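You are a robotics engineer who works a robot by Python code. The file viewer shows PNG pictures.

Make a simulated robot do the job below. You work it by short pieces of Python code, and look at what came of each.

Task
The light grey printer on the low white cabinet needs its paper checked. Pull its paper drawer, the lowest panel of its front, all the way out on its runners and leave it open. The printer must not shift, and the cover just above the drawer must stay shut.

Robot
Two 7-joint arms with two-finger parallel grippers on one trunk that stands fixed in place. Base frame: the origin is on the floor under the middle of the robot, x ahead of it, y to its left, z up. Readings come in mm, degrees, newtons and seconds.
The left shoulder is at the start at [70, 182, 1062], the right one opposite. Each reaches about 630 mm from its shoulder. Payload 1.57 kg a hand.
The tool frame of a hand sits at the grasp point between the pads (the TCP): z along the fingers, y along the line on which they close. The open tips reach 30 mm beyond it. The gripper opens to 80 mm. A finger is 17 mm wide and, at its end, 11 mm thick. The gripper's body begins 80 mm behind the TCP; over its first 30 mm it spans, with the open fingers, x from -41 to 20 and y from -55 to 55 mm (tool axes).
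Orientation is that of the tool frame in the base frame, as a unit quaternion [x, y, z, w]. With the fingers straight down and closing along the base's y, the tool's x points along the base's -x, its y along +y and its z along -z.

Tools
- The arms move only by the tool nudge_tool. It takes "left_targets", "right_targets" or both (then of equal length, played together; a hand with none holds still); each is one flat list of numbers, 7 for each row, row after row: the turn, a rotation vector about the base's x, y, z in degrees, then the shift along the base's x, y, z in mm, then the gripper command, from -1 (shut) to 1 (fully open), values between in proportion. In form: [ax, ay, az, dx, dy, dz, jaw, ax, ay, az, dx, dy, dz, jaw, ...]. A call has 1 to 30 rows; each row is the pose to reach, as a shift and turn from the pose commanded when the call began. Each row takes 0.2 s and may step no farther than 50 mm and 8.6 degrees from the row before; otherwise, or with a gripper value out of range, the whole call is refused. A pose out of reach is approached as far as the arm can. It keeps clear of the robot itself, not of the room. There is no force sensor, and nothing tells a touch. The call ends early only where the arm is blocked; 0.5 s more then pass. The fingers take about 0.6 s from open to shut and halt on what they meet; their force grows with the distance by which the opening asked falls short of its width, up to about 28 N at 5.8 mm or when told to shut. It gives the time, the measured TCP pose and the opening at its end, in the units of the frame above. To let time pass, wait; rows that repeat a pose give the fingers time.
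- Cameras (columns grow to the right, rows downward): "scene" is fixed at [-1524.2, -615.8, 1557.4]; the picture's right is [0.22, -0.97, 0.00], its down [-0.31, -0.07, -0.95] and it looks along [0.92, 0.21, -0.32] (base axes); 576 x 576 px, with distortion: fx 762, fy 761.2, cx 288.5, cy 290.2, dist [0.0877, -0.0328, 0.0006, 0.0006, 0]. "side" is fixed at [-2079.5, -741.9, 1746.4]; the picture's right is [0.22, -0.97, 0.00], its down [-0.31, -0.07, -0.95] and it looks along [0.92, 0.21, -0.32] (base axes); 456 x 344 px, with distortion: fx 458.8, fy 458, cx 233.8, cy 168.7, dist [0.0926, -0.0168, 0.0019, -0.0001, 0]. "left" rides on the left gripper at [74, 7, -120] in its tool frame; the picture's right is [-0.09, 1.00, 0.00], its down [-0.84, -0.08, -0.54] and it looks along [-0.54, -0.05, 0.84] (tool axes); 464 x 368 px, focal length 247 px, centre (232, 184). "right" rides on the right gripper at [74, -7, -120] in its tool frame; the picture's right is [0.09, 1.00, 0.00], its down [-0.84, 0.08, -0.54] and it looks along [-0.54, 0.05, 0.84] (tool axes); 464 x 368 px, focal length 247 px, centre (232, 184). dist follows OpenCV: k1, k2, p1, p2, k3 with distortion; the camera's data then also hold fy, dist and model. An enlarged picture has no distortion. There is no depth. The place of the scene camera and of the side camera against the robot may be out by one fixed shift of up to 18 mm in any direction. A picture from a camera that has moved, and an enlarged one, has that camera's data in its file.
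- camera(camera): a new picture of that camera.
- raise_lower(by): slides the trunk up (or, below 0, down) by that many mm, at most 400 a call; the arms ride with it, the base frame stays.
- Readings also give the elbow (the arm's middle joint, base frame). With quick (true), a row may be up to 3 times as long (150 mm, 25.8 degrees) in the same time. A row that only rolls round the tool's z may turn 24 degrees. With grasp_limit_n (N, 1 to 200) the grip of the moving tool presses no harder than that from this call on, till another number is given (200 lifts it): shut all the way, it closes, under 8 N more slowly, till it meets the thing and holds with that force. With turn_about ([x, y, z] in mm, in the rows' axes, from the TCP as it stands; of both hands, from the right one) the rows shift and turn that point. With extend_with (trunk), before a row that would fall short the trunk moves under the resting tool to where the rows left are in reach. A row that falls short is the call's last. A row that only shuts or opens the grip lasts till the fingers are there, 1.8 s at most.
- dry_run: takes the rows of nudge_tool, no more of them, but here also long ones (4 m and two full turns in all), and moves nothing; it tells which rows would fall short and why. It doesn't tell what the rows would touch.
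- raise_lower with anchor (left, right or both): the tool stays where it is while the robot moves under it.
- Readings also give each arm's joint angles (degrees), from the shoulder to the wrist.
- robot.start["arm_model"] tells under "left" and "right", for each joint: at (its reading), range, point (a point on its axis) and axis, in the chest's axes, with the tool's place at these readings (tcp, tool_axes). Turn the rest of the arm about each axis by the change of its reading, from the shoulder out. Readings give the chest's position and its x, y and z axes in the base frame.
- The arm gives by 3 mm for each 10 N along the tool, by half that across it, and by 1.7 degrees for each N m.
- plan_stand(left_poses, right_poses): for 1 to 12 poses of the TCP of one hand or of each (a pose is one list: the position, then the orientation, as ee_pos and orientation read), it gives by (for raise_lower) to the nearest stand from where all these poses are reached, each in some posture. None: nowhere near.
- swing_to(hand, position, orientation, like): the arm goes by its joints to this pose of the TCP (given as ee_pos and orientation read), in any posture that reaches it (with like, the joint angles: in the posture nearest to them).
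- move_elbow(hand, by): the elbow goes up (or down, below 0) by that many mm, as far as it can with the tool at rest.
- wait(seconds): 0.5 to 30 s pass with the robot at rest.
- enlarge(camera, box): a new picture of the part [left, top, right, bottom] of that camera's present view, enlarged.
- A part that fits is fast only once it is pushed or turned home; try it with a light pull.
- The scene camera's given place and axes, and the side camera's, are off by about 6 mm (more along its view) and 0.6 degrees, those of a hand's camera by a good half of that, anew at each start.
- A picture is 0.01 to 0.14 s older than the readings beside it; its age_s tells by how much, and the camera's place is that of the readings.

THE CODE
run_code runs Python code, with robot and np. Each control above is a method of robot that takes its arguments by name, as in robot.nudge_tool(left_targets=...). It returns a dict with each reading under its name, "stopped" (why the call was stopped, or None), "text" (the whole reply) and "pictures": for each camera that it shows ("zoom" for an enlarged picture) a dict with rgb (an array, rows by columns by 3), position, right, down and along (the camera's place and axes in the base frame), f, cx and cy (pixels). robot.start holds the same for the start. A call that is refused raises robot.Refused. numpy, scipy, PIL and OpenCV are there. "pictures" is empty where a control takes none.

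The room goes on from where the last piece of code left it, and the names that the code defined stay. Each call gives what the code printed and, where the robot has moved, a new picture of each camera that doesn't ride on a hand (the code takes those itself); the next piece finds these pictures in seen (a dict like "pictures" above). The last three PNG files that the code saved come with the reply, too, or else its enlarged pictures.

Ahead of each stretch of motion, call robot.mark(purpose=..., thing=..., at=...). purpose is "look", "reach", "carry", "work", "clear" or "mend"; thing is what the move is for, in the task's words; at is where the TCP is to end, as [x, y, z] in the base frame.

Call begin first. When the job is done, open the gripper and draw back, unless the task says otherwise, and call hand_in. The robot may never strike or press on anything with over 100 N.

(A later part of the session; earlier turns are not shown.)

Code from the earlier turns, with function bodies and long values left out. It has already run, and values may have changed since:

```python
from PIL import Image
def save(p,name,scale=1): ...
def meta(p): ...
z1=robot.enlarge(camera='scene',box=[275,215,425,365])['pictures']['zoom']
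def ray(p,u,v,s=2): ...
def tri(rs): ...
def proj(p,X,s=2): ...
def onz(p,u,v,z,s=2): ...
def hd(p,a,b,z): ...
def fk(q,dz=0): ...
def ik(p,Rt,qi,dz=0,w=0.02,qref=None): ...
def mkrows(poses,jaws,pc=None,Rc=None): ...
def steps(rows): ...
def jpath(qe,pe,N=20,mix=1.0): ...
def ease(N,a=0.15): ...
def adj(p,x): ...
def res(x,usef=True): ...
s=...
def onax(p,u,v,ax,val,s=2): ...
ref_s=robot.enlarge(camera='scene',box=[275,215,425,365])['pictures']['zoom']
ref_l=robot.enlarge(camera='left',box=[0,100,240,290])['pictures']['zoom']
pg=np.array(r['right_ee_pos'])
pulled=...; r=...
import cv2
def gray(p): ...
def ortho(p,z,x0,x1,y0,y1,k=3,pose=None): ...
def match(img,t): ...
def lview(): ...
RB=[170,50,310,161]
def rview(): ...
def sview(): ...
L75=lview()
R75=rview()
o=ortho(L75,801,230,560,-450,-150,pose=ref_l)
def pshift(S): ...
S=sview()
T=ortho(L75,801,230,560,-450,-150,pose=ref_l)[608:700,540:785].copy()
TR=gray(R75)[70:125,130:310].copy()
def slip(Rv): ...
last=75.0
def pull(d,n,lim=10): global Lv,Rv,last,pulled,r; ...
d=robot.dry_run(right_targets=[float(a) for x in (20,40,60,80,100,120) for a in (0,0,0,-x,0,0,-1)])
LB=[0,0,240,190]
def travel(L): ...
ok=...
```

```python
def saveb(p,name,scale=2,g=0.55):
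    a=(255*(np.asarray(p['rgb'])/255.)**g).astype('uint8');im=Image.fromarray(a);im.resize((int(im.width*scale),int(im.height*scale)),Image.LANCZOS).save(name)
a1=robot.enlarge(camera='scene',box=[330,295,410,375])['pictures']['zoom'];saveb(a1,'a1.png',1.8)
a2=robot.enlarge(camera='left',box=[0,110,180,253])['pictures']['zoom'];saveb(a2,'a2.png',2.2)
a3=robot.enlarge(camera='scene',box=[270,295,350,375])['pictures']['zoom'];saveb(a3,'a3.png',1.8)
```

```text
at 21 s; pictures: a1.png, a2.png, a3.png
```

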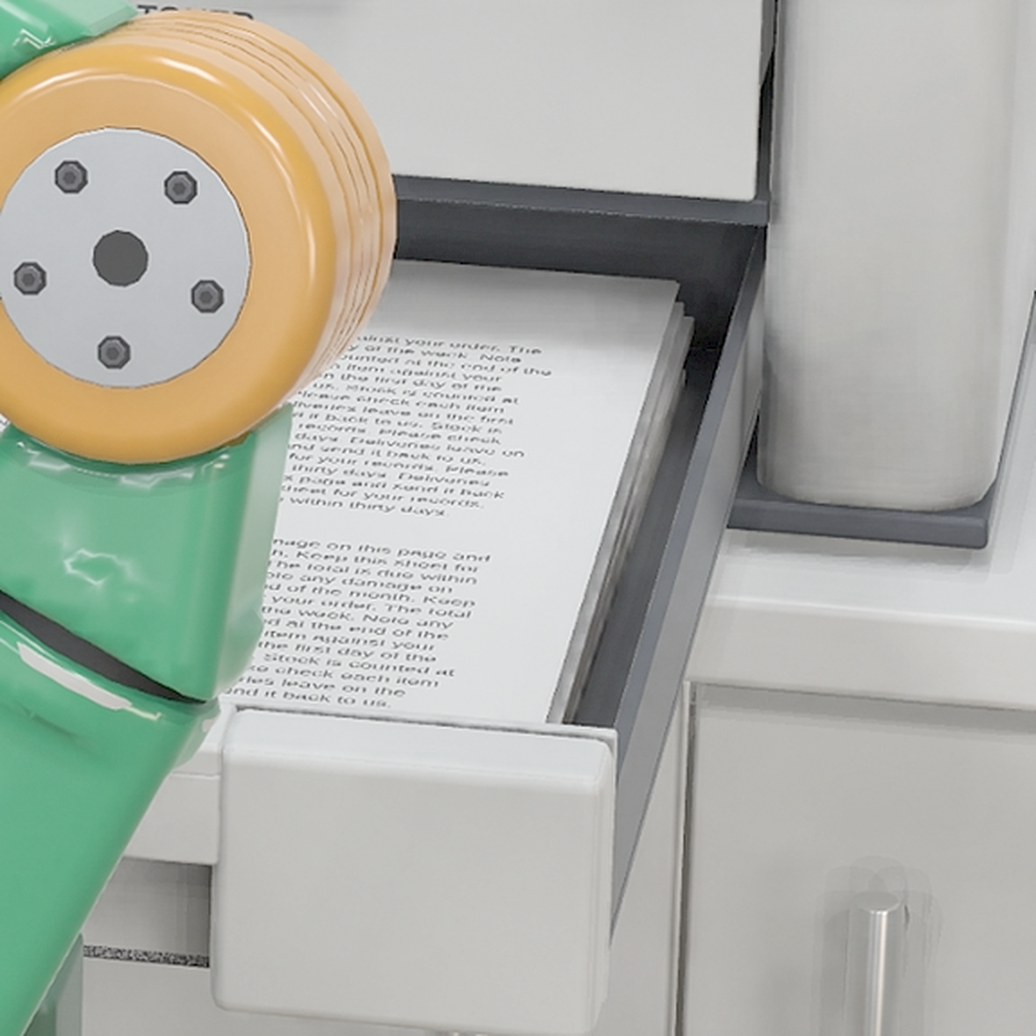

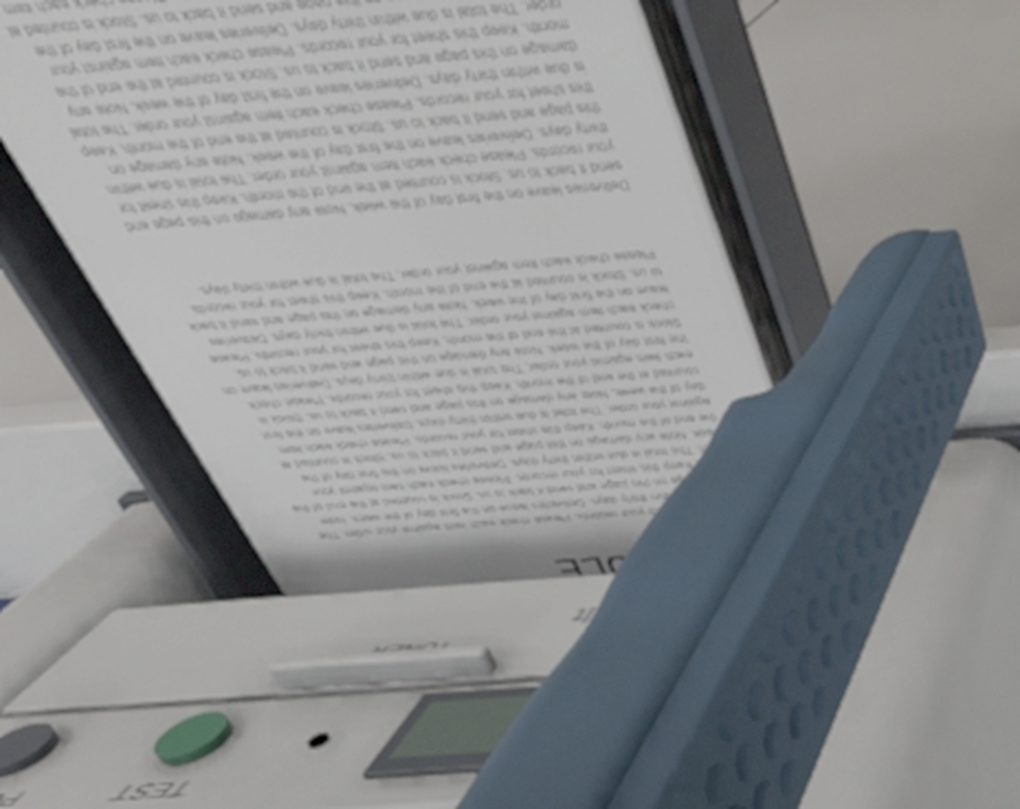

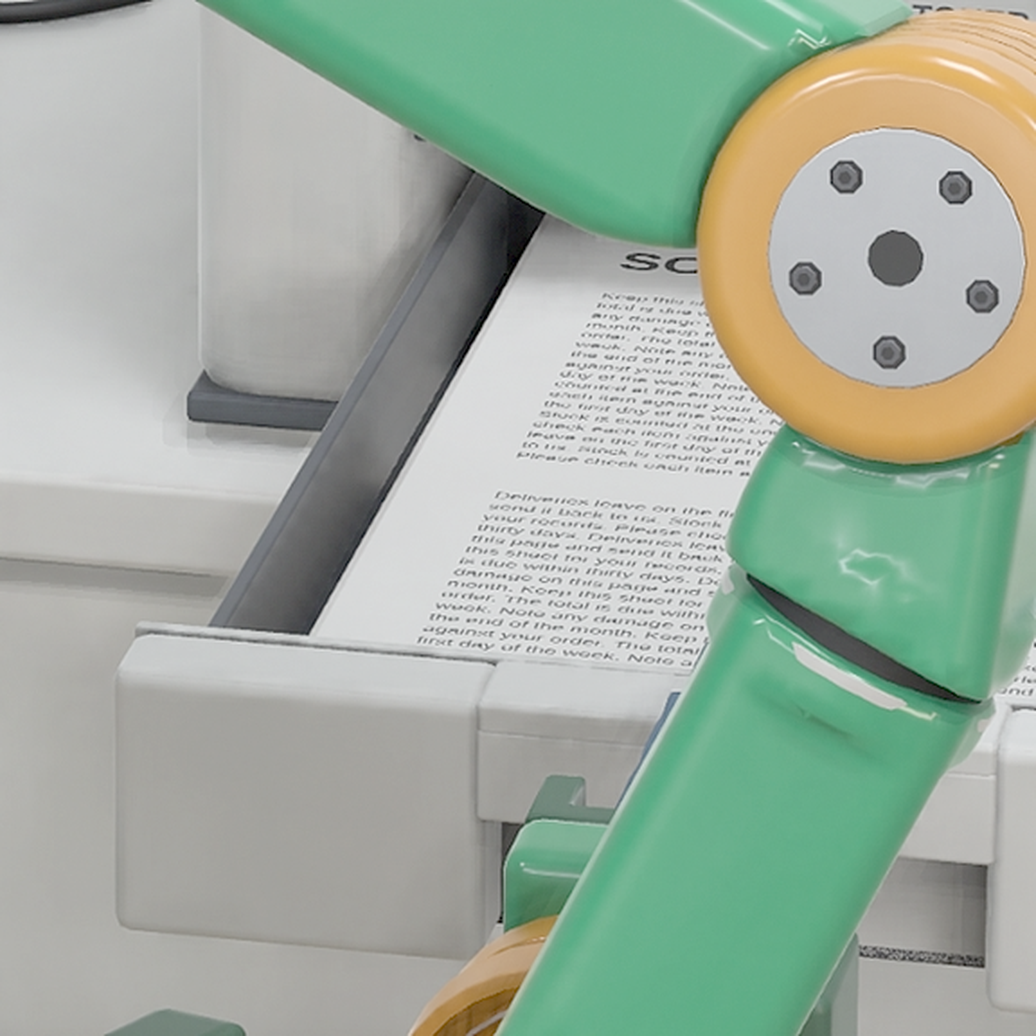

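```python
robot.mark(purpose='work',thing="the printer's paper drawer",at=(pg+[-300,0,0]).tolist())
ok=True
while ok and pulled<304: ok=pull(12,3)
print(r['right_joint angles'],r['right_elbow'],r['right_orientation'])
save(Lv,'Lv.png',2);save(Rv,'Rv.png',2)
a1=robot.enlarge(camera='scene',box=[330,295,410,375])['pictures']['zoom'];saveb(a1,'a1.png',1.8)
```

```text
cmd 293 tcp [201.7, -318.4, 788.2] gap 25.6 travel [290.02   1.46   0.89] adv 11.6 slip (np.float32(-0.1), np.float32(-0.4), 0.99) printer [[0.0, -0.0], [-0.0, -0.0], [-0.0, 0.0]] None 22.3
cmd 305 tcp [189.3, -319.8, 788.7] gap 25.6 travel [236.91 -19.01   0.7 ] adv -53.1 slip (np.float32(-0.1), np.float32(-0.4), 0.98) printer [[0.0, -0.0], [-0.0, -0.0], [-0.0, 0.0]] None 23.2
[-25.5, 70.1, -81.4, 94.8, 80.1, 105.0, 64.6] [29.6, -380.0, 976.8] [0.5, 0.498, 0.5, 0.502]
at 23 s; pictures: scene, side, Lv.png, Rv.png, a1.png
```

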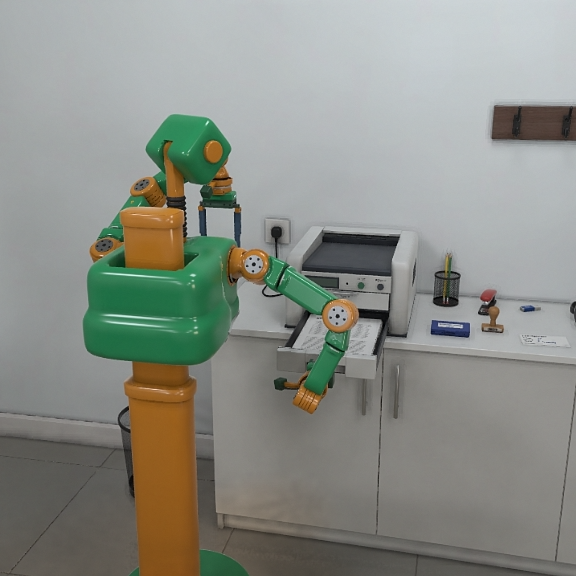

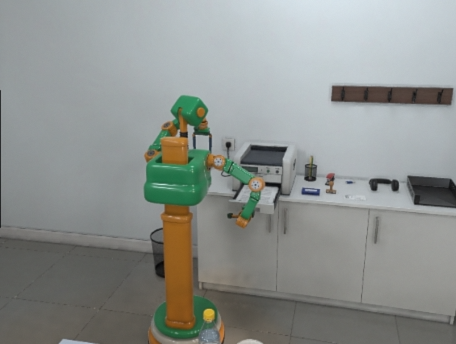

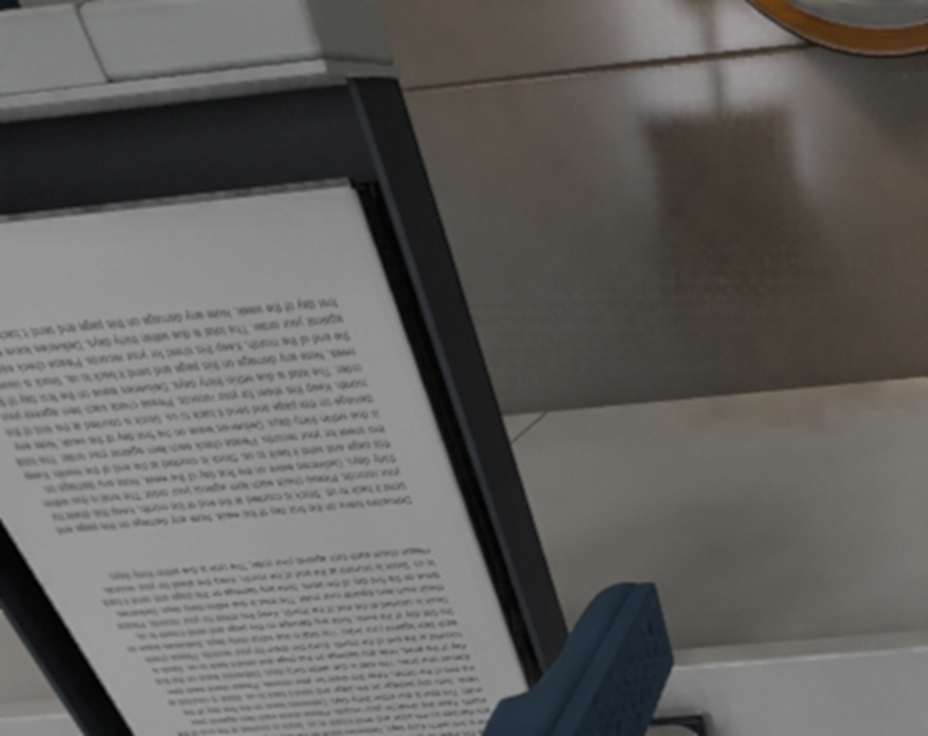

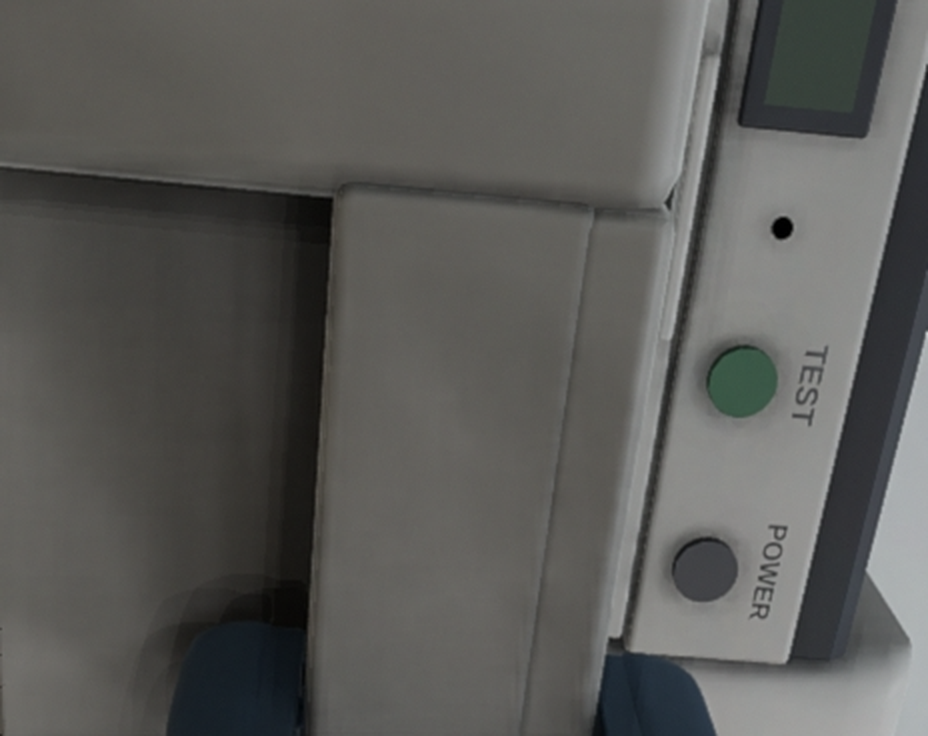

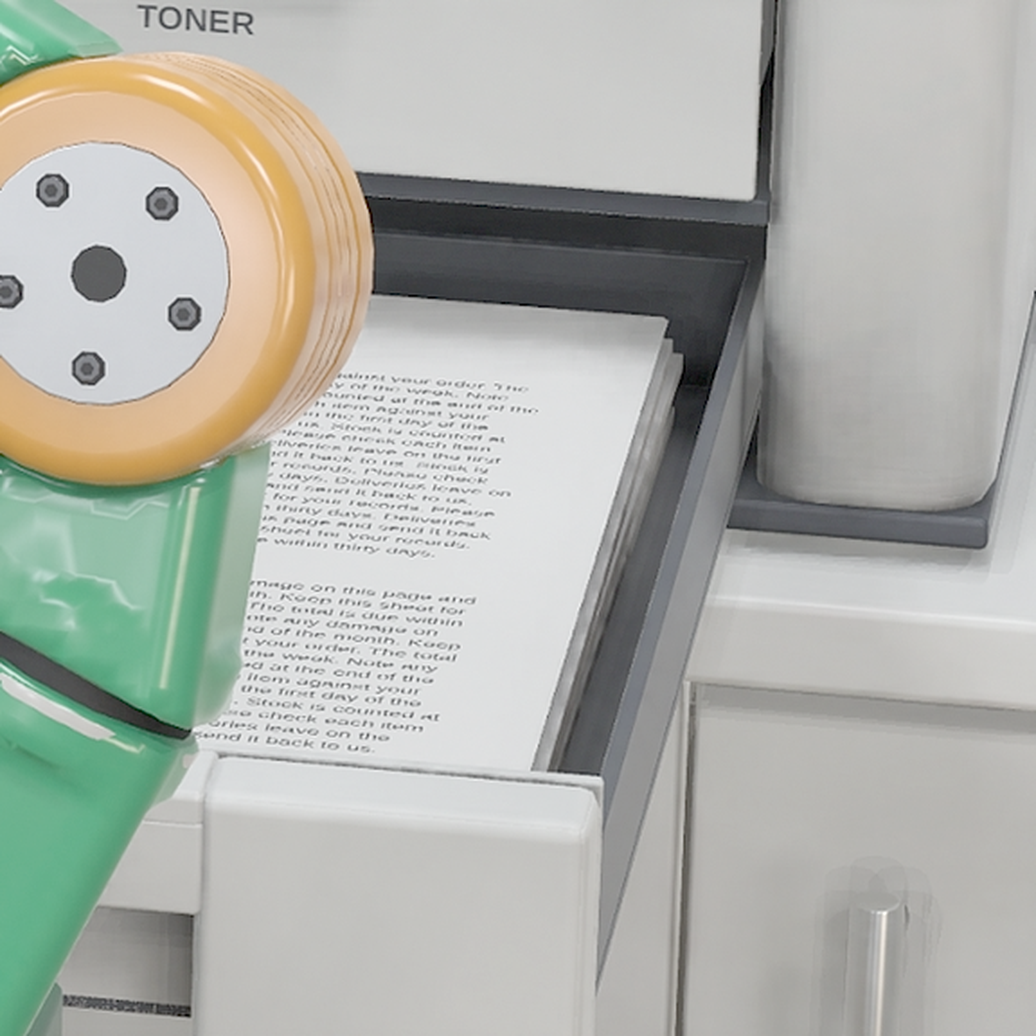

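```python
CS=s.x[0:6]
aa=adj(a1,CS)
for nm,uv in (('front plate top right',(602,778)),('rear inner top right',(745,261)),('rear outer top right',(760,255)),('base plate front right top',(985,522)),('rail right bottom',(768,224))):
    print(nm,[onz(aa,*uv,z,1.8).round(1) for z in ((801,798) if 'base' not in nm else (744,740))],onax(aa,*uv,1,-441,1.8).round(1))
L305=lview()
o=ortho(L305,780,190,400,-330,-170,pose=ref_l);Image.fromarray(np.clip(o*1.8,0,255).astype('uint8')).save('o.png')
T2=ortho(L305,780,260,340,-300,-200,pose=ref_l)
def travel(L):
    o=ortho(L,780,220,360,-310,-190,pose=ref_l)
    x,y,m=match(o,T2);return 304+(260-(220+y/3)),(-310+x/3)+300,m
print(travel(lview()));last=304.
d=robot.dry_run(right_targets=[float(a) for x in (10,20,30,40,50,60,70,80,90,100) for a in (0,0,0,-x,0,0,-1)]);print(d['text'])
```

```text
front plate top right [array([ 234.4, -444.1,  801. ]), array([ 241.4, -443.4,  798. ])] [ 265.5 -441.   787.6]
rear inner top right [array([ 525.8, -442.1,  801. ]), array([ 533.9, -441.4,  798. ])] [ 538.8 -441.   796.2]
rear outer top right [array([ 530.3, -445. ,  801. ]), array([ 538.5, -444.3,  798. ])] [ 577.3 -441.   783.7]
base plate front right top [array([ 526.4, -497.1,  744. ]), array([ 536.4, -496.5,  740. ])] [1479.9 -441.   364.5]
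rail right bottom [array([ 550.5, -444.7,  801. ]), array([ 558.7, -444. ,  798. ])] [ 595.  -441.   784.7]
(np.float32(304.00235), np.float32(0.0009460449), 0.9995347857475281)
every row is in reach
at 23 s; pictures: scene, side, o.png
```

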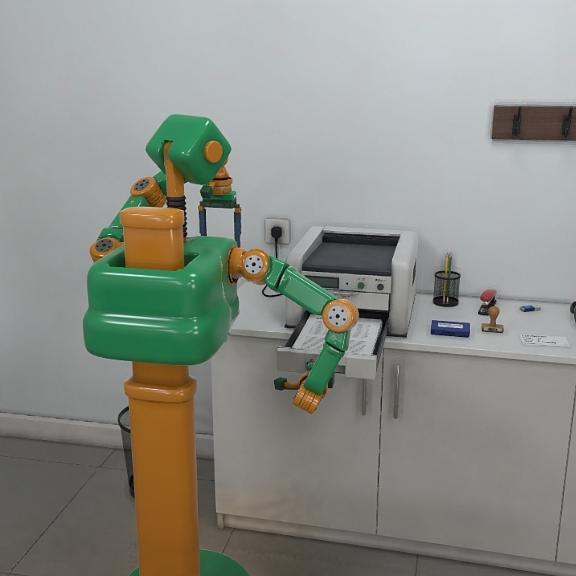

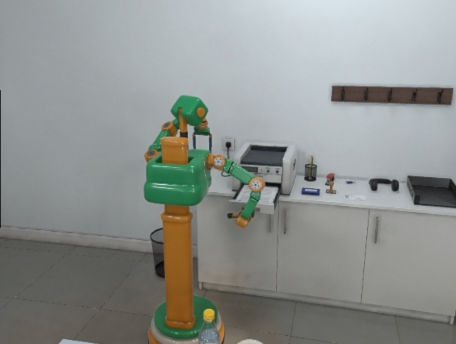

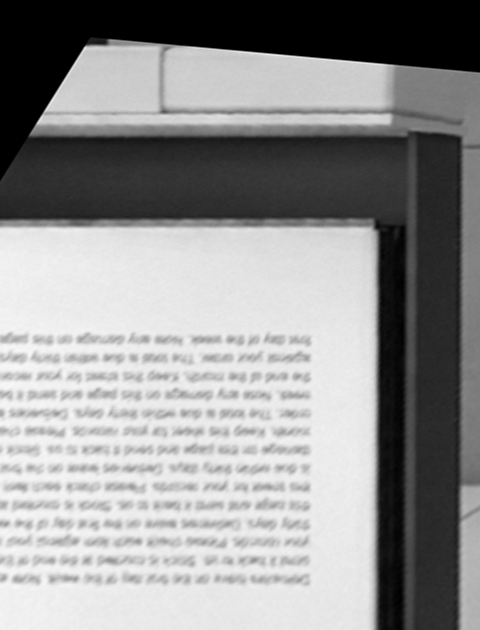

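```python
robot.mark(purpose='work',thing="the printer's paper drawer",at=(pg+[-315,0,0]).tolist())
ok=pull(10,3)
print(r['right_joint angles'],r['right_elbow'],r['right_orientation'])
save(Lv,'Lv.png',2);save(Rv,'Rv.png',2)
a1=robot.enlarge(camera='scene',box=[330,295,410,375])['pictures']['zoom'];saveb(a1,'a1.png',1.8)
```

```text
cmd 315 tcp [180.1, -319.0, 787.9] gap 25.6 travel [312.9    0.09   1.  ] adv 8.9 slip (np.float32(-0.0), np.float32(-0.2), 0.99) printer [[0.0, -0.0], [-0.0, -0.0], [-0.0, 0.0]] None 24.3
[-26.7, 69.4, -81.9, 93.7, 79.5, 106.7, 64.7] [29.7, -379.5, 971.1] [0.501, 0.497, 0.5, 0.502]
at 24 s; pictures: scene, side, Lv.png, Rv.png, a1.png
```

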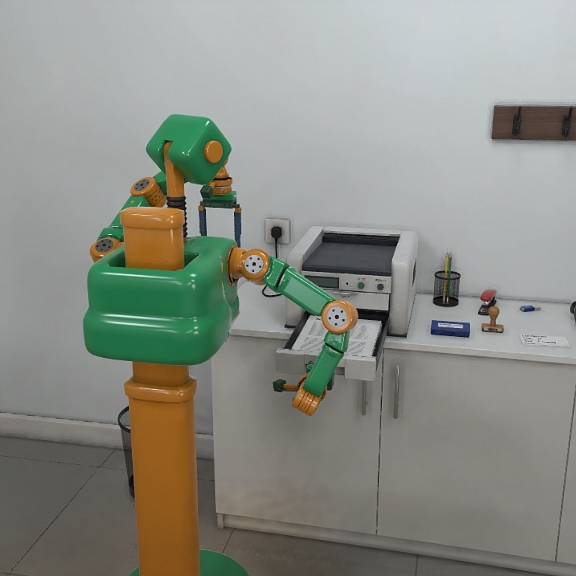

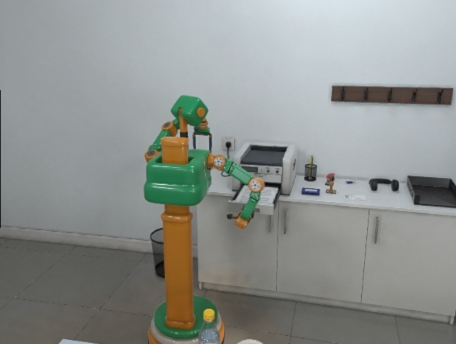

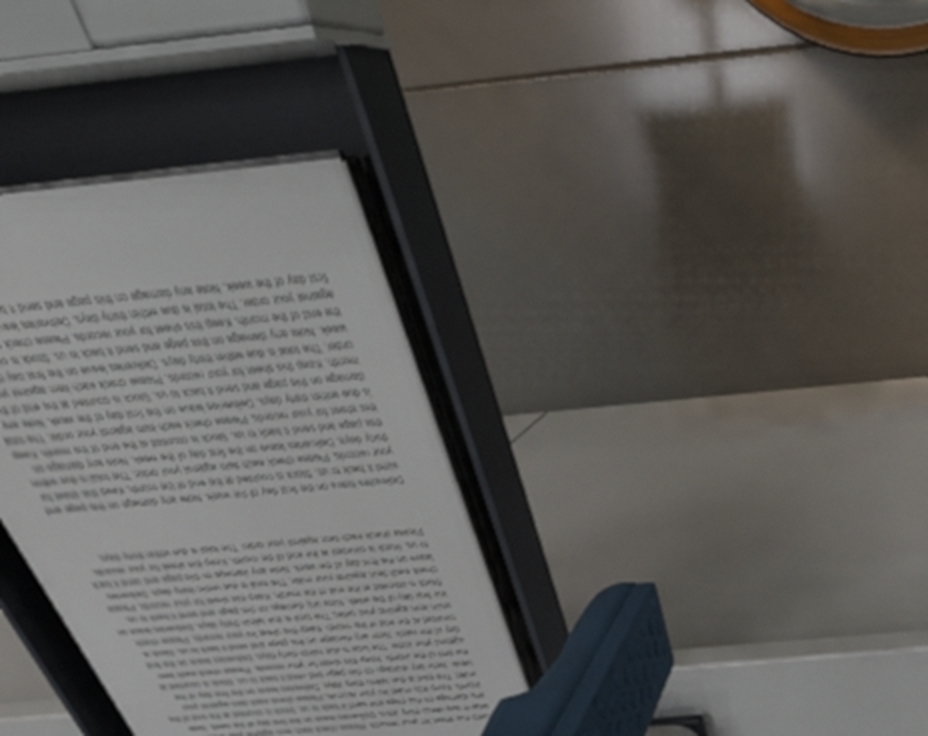

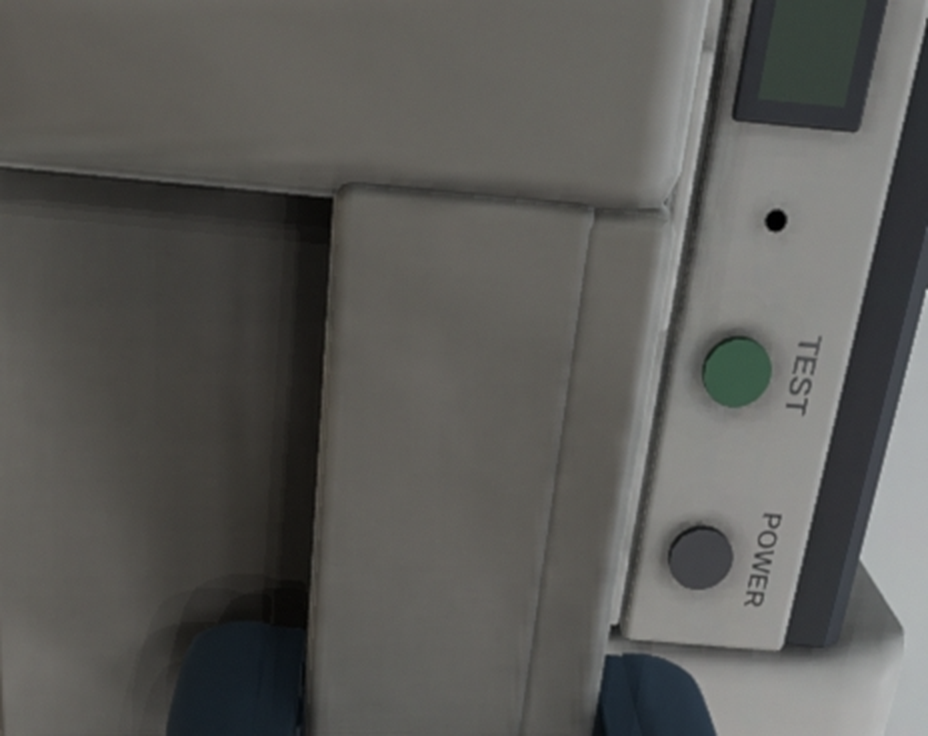

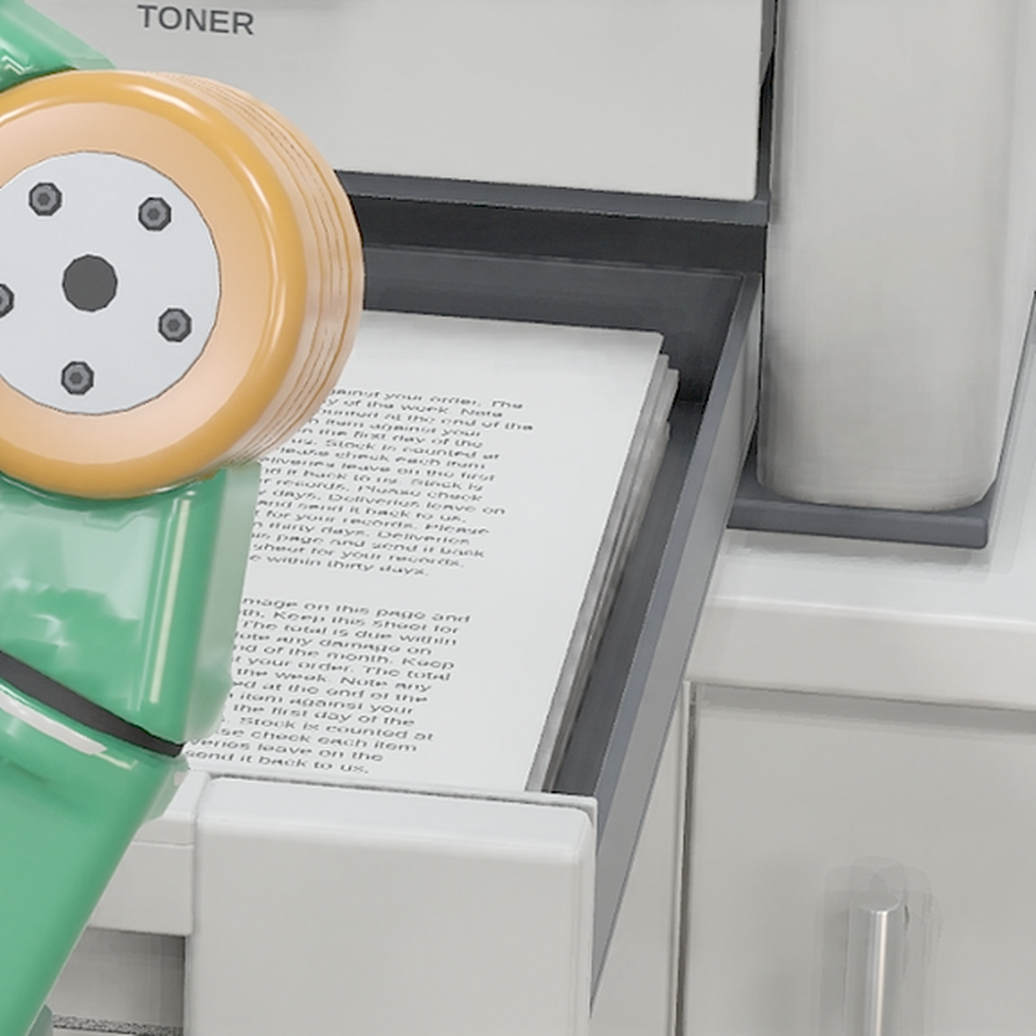

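```python
robot.mark(purpose='work',thing="the printer's paper drawer",at=(pg+[-321,0,0]).tolist())
ok=pull(8,3)
print(r['right_joint angles'],r['right_elbow'],r['right_orientation'])
save(Lv,'Lv.png',2);save(Rv,'Rv.png',2)
a1=robot.enlarge(camera='scene',box=[330,295,410,375])['pictures']['zoom'];saveb(a1,'a1.png',1.8)
```

```text
cmd 323 tcp [172.1, -320.8, 788.2] gap 25.6 travel [320.63  -0.06   1.  ] adv 7.7 slip (np.float32(-0.1), np.float32(-0.4), 0.99) printer [[-0.0, -0.0], [-0.0, -0.0], [-0.0, 0.0]] None 25.3
[-27.8, 68.7, -82.3, 92.5, 79.0, 108.2, 65.1] [26.8, -375.1, 971.1] [0.5, 0.498, 0.5, 0.502]
at 25 s; pictures: scene, side, Lv.png, Rv.png, a1.png
```

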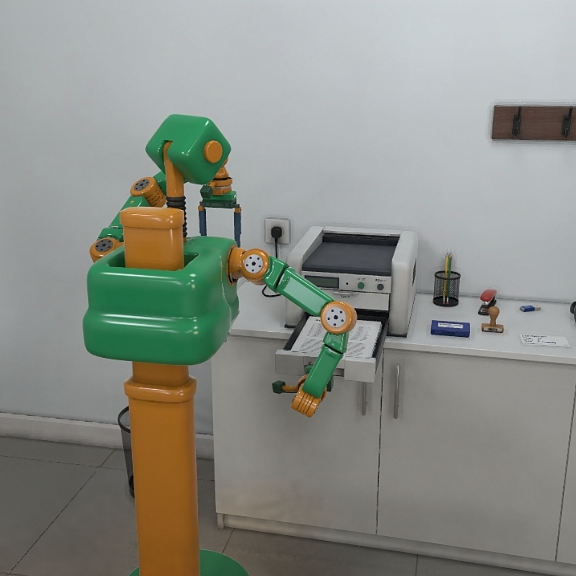

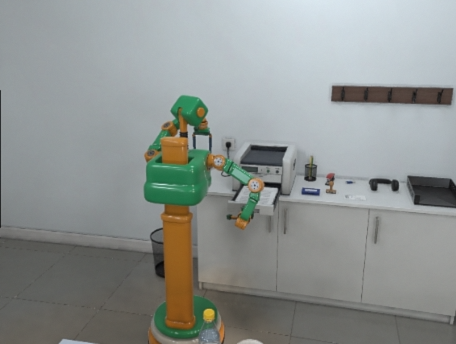

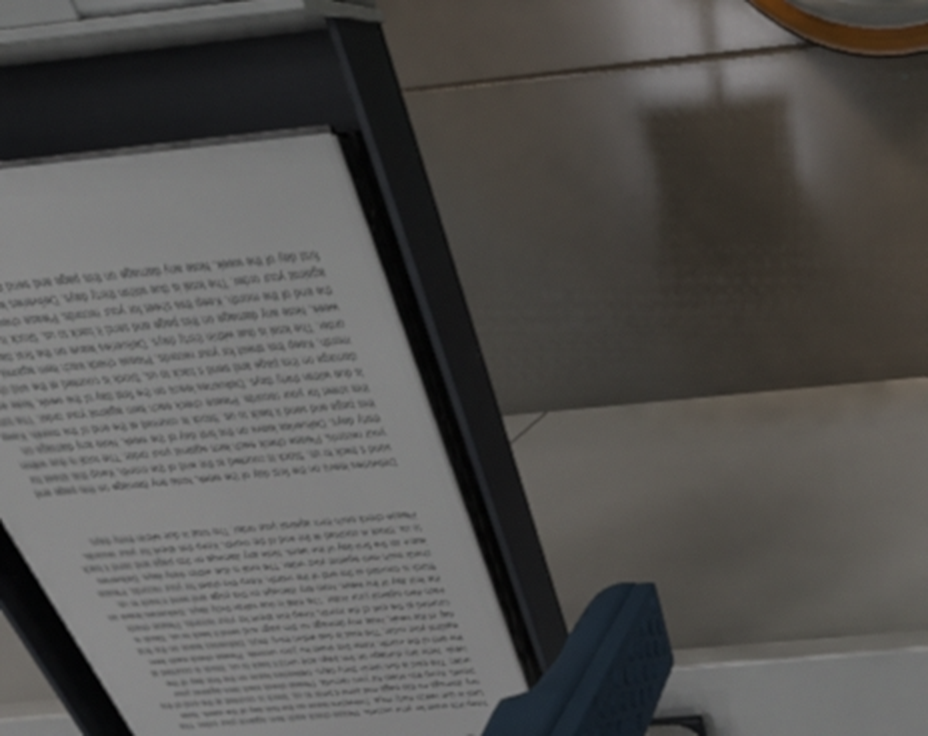

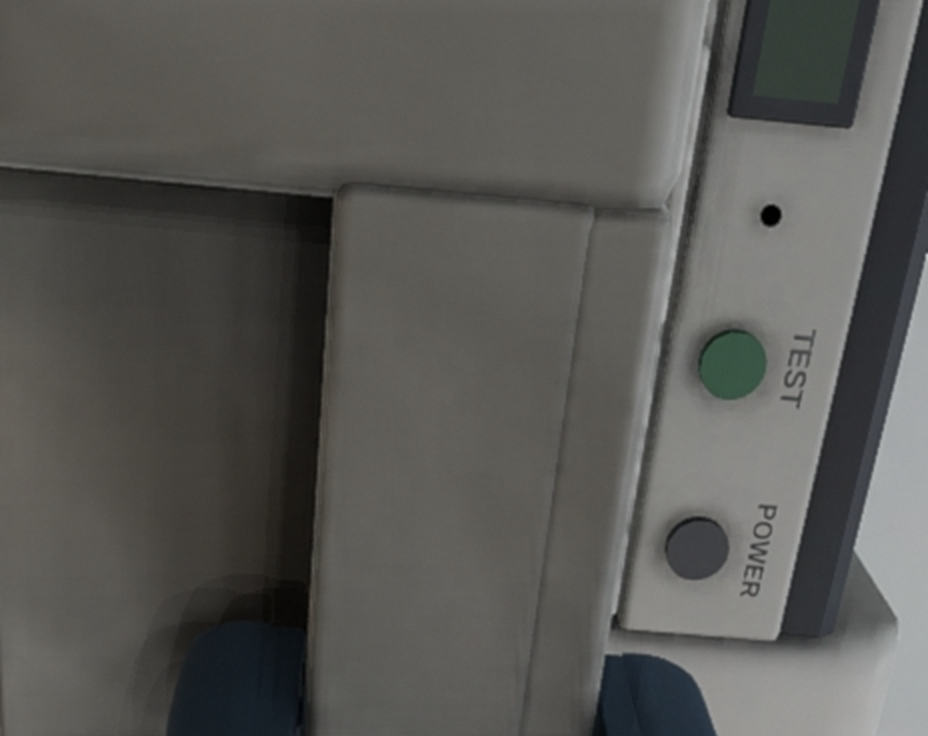

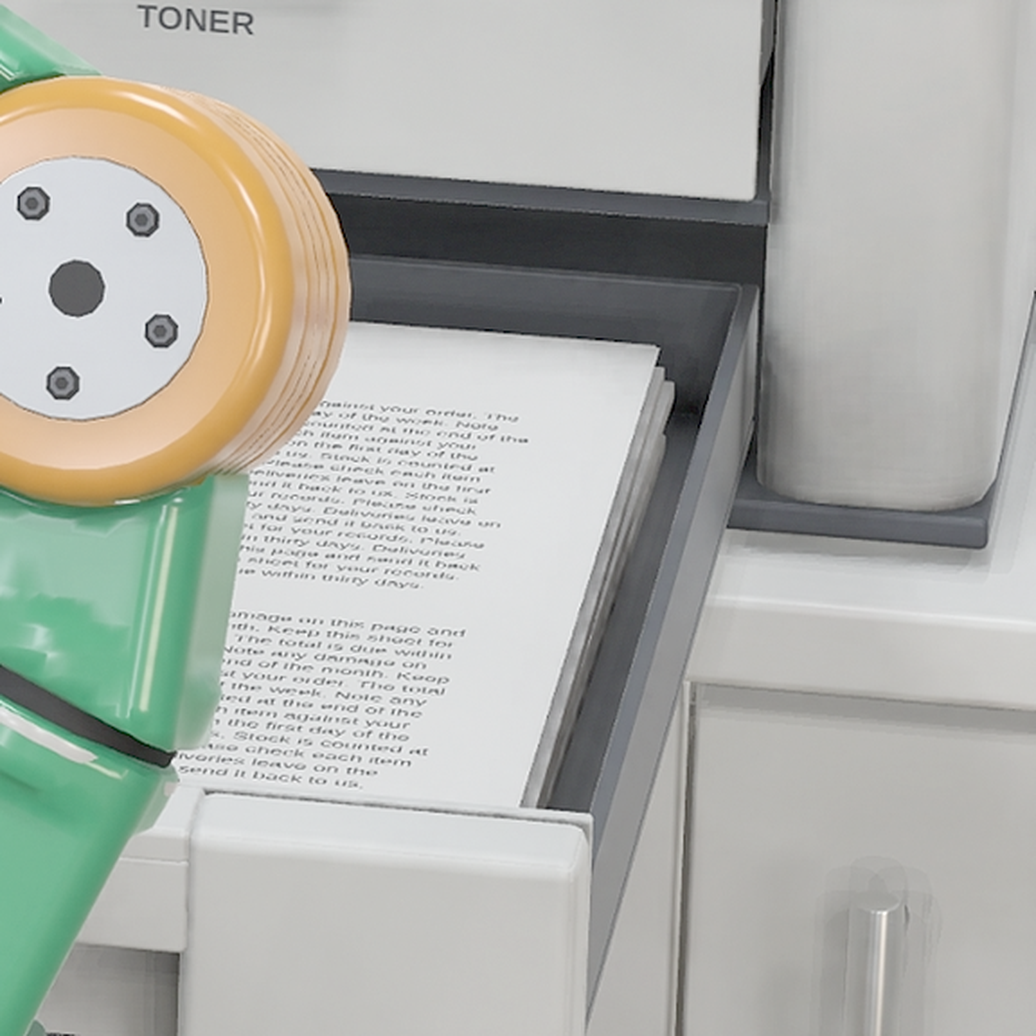

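```python
a2=robot.enlarge(camera='left',box=[0,160,130,263])['pictures']['zoom'];saveb(a2,'a2.png',2.2,0.45)
a4=robot.enlarge(camera='scene',box=[365,305,405,345])['pictures']['zoom'];saveb(a4,'a4.png',1.6,0.5)
a5=robot.enlarge(camera='right',box=[130,30,330,189])['pictures']['zoom'];saveb(a5,'a5.png',2,0.6)
CL=s.x[12:18]
aa=adj(a1,CS)
for nm,uv in (('front plate top right',(592,816)),('wall top at front',(590,814)),('rear outer top right',(756,285)),('rear inner floor',(698,415)),('paper rear right',(660,346))):
    print(nm,[onz(aa,*uv,z,1.8).round(1) for z in (805,800,795,790)])
```

```text
front plate top right [array([ 206.7, -445.2,  805. ]), array([ 218.2, -444.1,  800. ]), array([ 229.6, -442.9,  795. ]), array([ 241.1, -441.8,  790. ])]
wall top at front [array([ 207.6, -444.7,  805. ]), array([ 219. , -443.6,  800. ]), array([ 230.5, -442.4,  795. ]), array([ 242. , -441.3,  790. ])]
rear outer top right [array([ 500.6, -446.9,  805. ]), array([ 514. , -445.7,  800. ]), array([ 527.4, -444.6,  795. ]), array([ 540.8, -443.5,  790. ])]
rear inner floor [array([ 420.2, -442.8,  805. ]), array([ 433.1, -441.6,  800. ]), array([ 446. , -440.5,  795. ]), array([ 458.8, -439.3,  790. ])]
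paper rear right [array([ 459. , -430.6,  805. ]), array([ 472.1, -429.4,  800. ]), array([ 485.2, -428.1,  795. ]), array([ 498.4, -426.9,  790. ])]
at 25 s; pictures: a2.png, a4.png, a5.png
```

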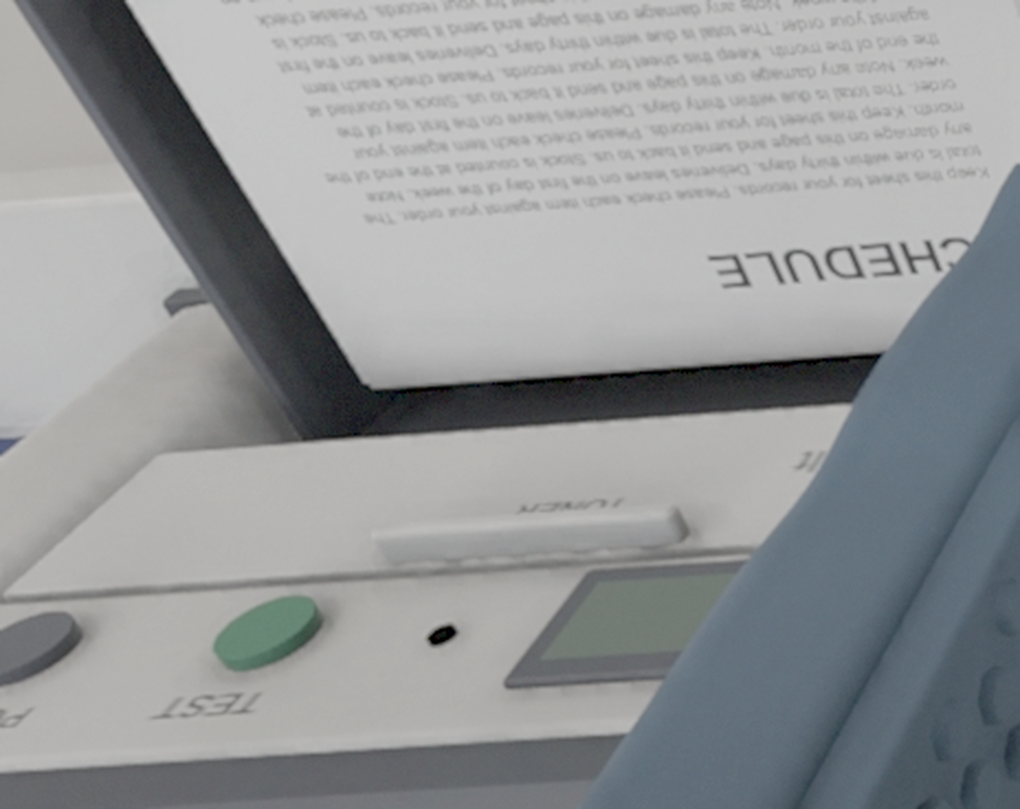

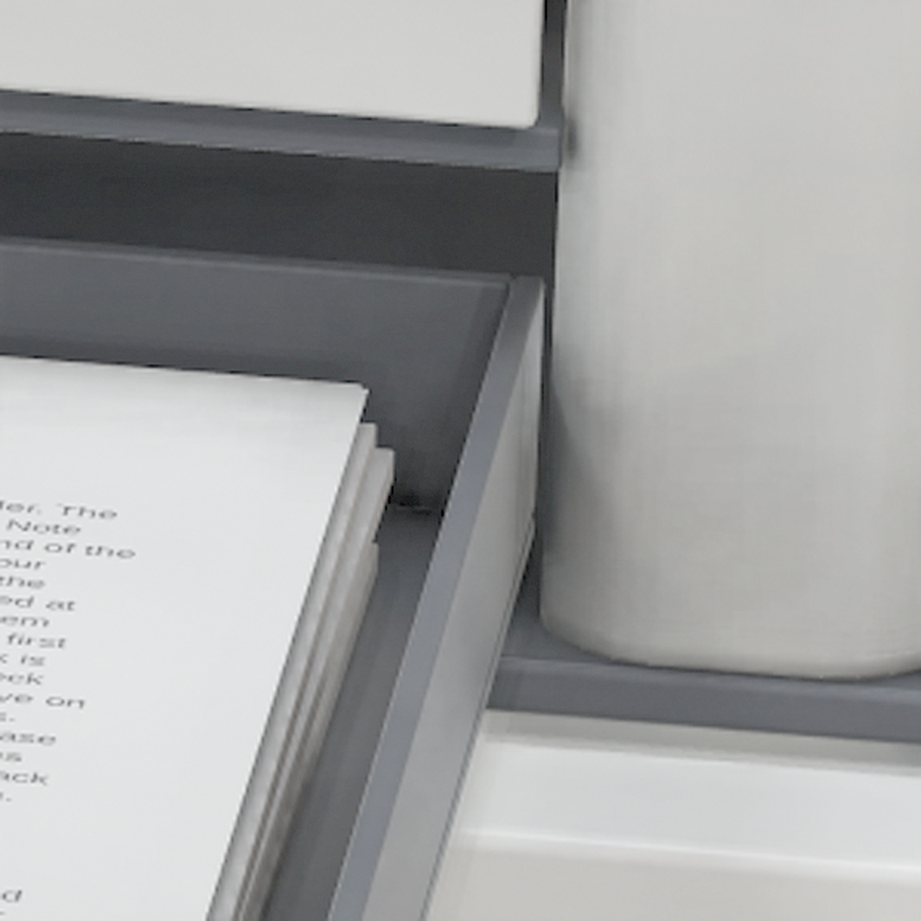

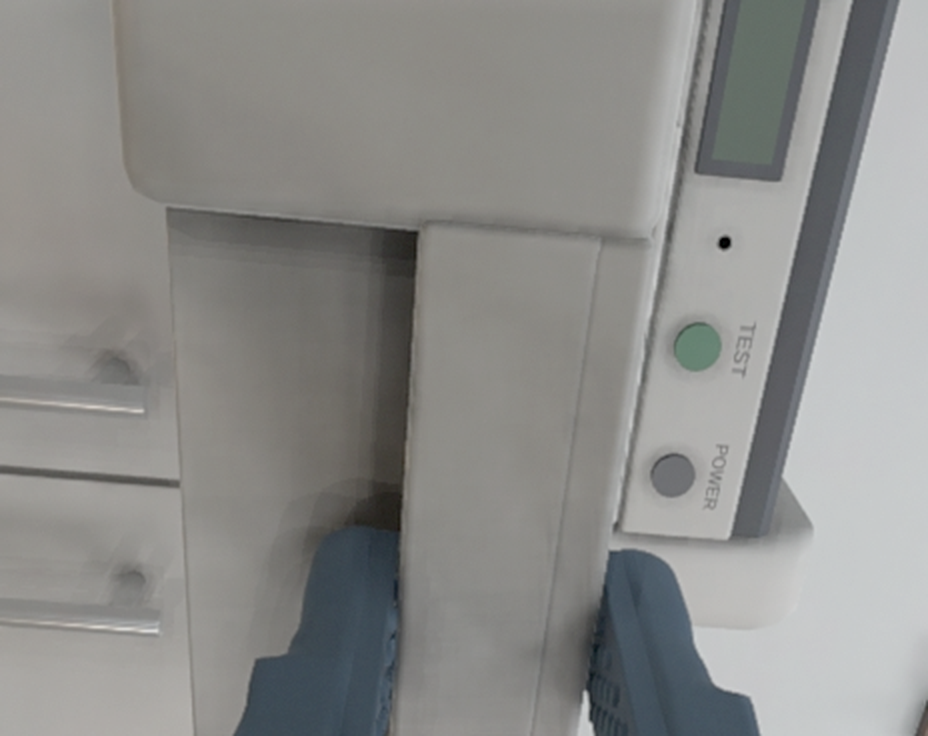

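```python
robot.mark(purpose='work',thing="the printer's paper drawer",at=(pg+[-340,0,0]).tolist())
def travel(L):
    o=ortho(L,780,190,360,-310,-190,pose=ref_l)
    x,y,m=match(o,T2);return 304+(260-(190+y/3)),(-310+x/3)+300,m
ok=True
while ok and pulled<342: ok=pull(10,3)
print(r['right_joint angles'],r['right_elbow'],r['right_orientation'])
save(Rv,'Rv.png',2)
a2=robot.enlarge(camera='left',box=[0,160,130,263])['pictures']['zoom'];saveb(a2,'a2.png',2.2,0.45)
a4=robot.enlarge(camera='scene',box=[365,305,405,345])['pictures']['zoom'];saveb(a4,'a4.png',1.6,0.5)
```

```text
cmd 333 tcp [162.5, -319.9, 790.0] gap 25.5 travel [330.54  -0.21   0.99] adv 9.9 slip (np.float32(-0.1), np.float32(-0.4), 0.98) printer [[-0.0, -0.0], [-0.0, -0.0], [-0.0, 0.0]] None 26.2
cmd 343 tcp [155.6, -319.7, 788.9] gap 25.6 travel [334.75   0.03   0.99] adv 4.2 slip (np.float32(0.7), np.float32(-2.9), 0.98) printer [[-0.0, -0.0], [-0.0, -0.0], [-0.0, 0.0]] None 27.2
[-35.8, 66.0, -75.4, 89.0, 75.9, 108.9, 66.4] [13.4, -372.5, 973.3] [0.501, 0.498, 0.499, 0.502]
at 27 s; pictures: scene, side, Rv.png, a2.png, a4.png
```

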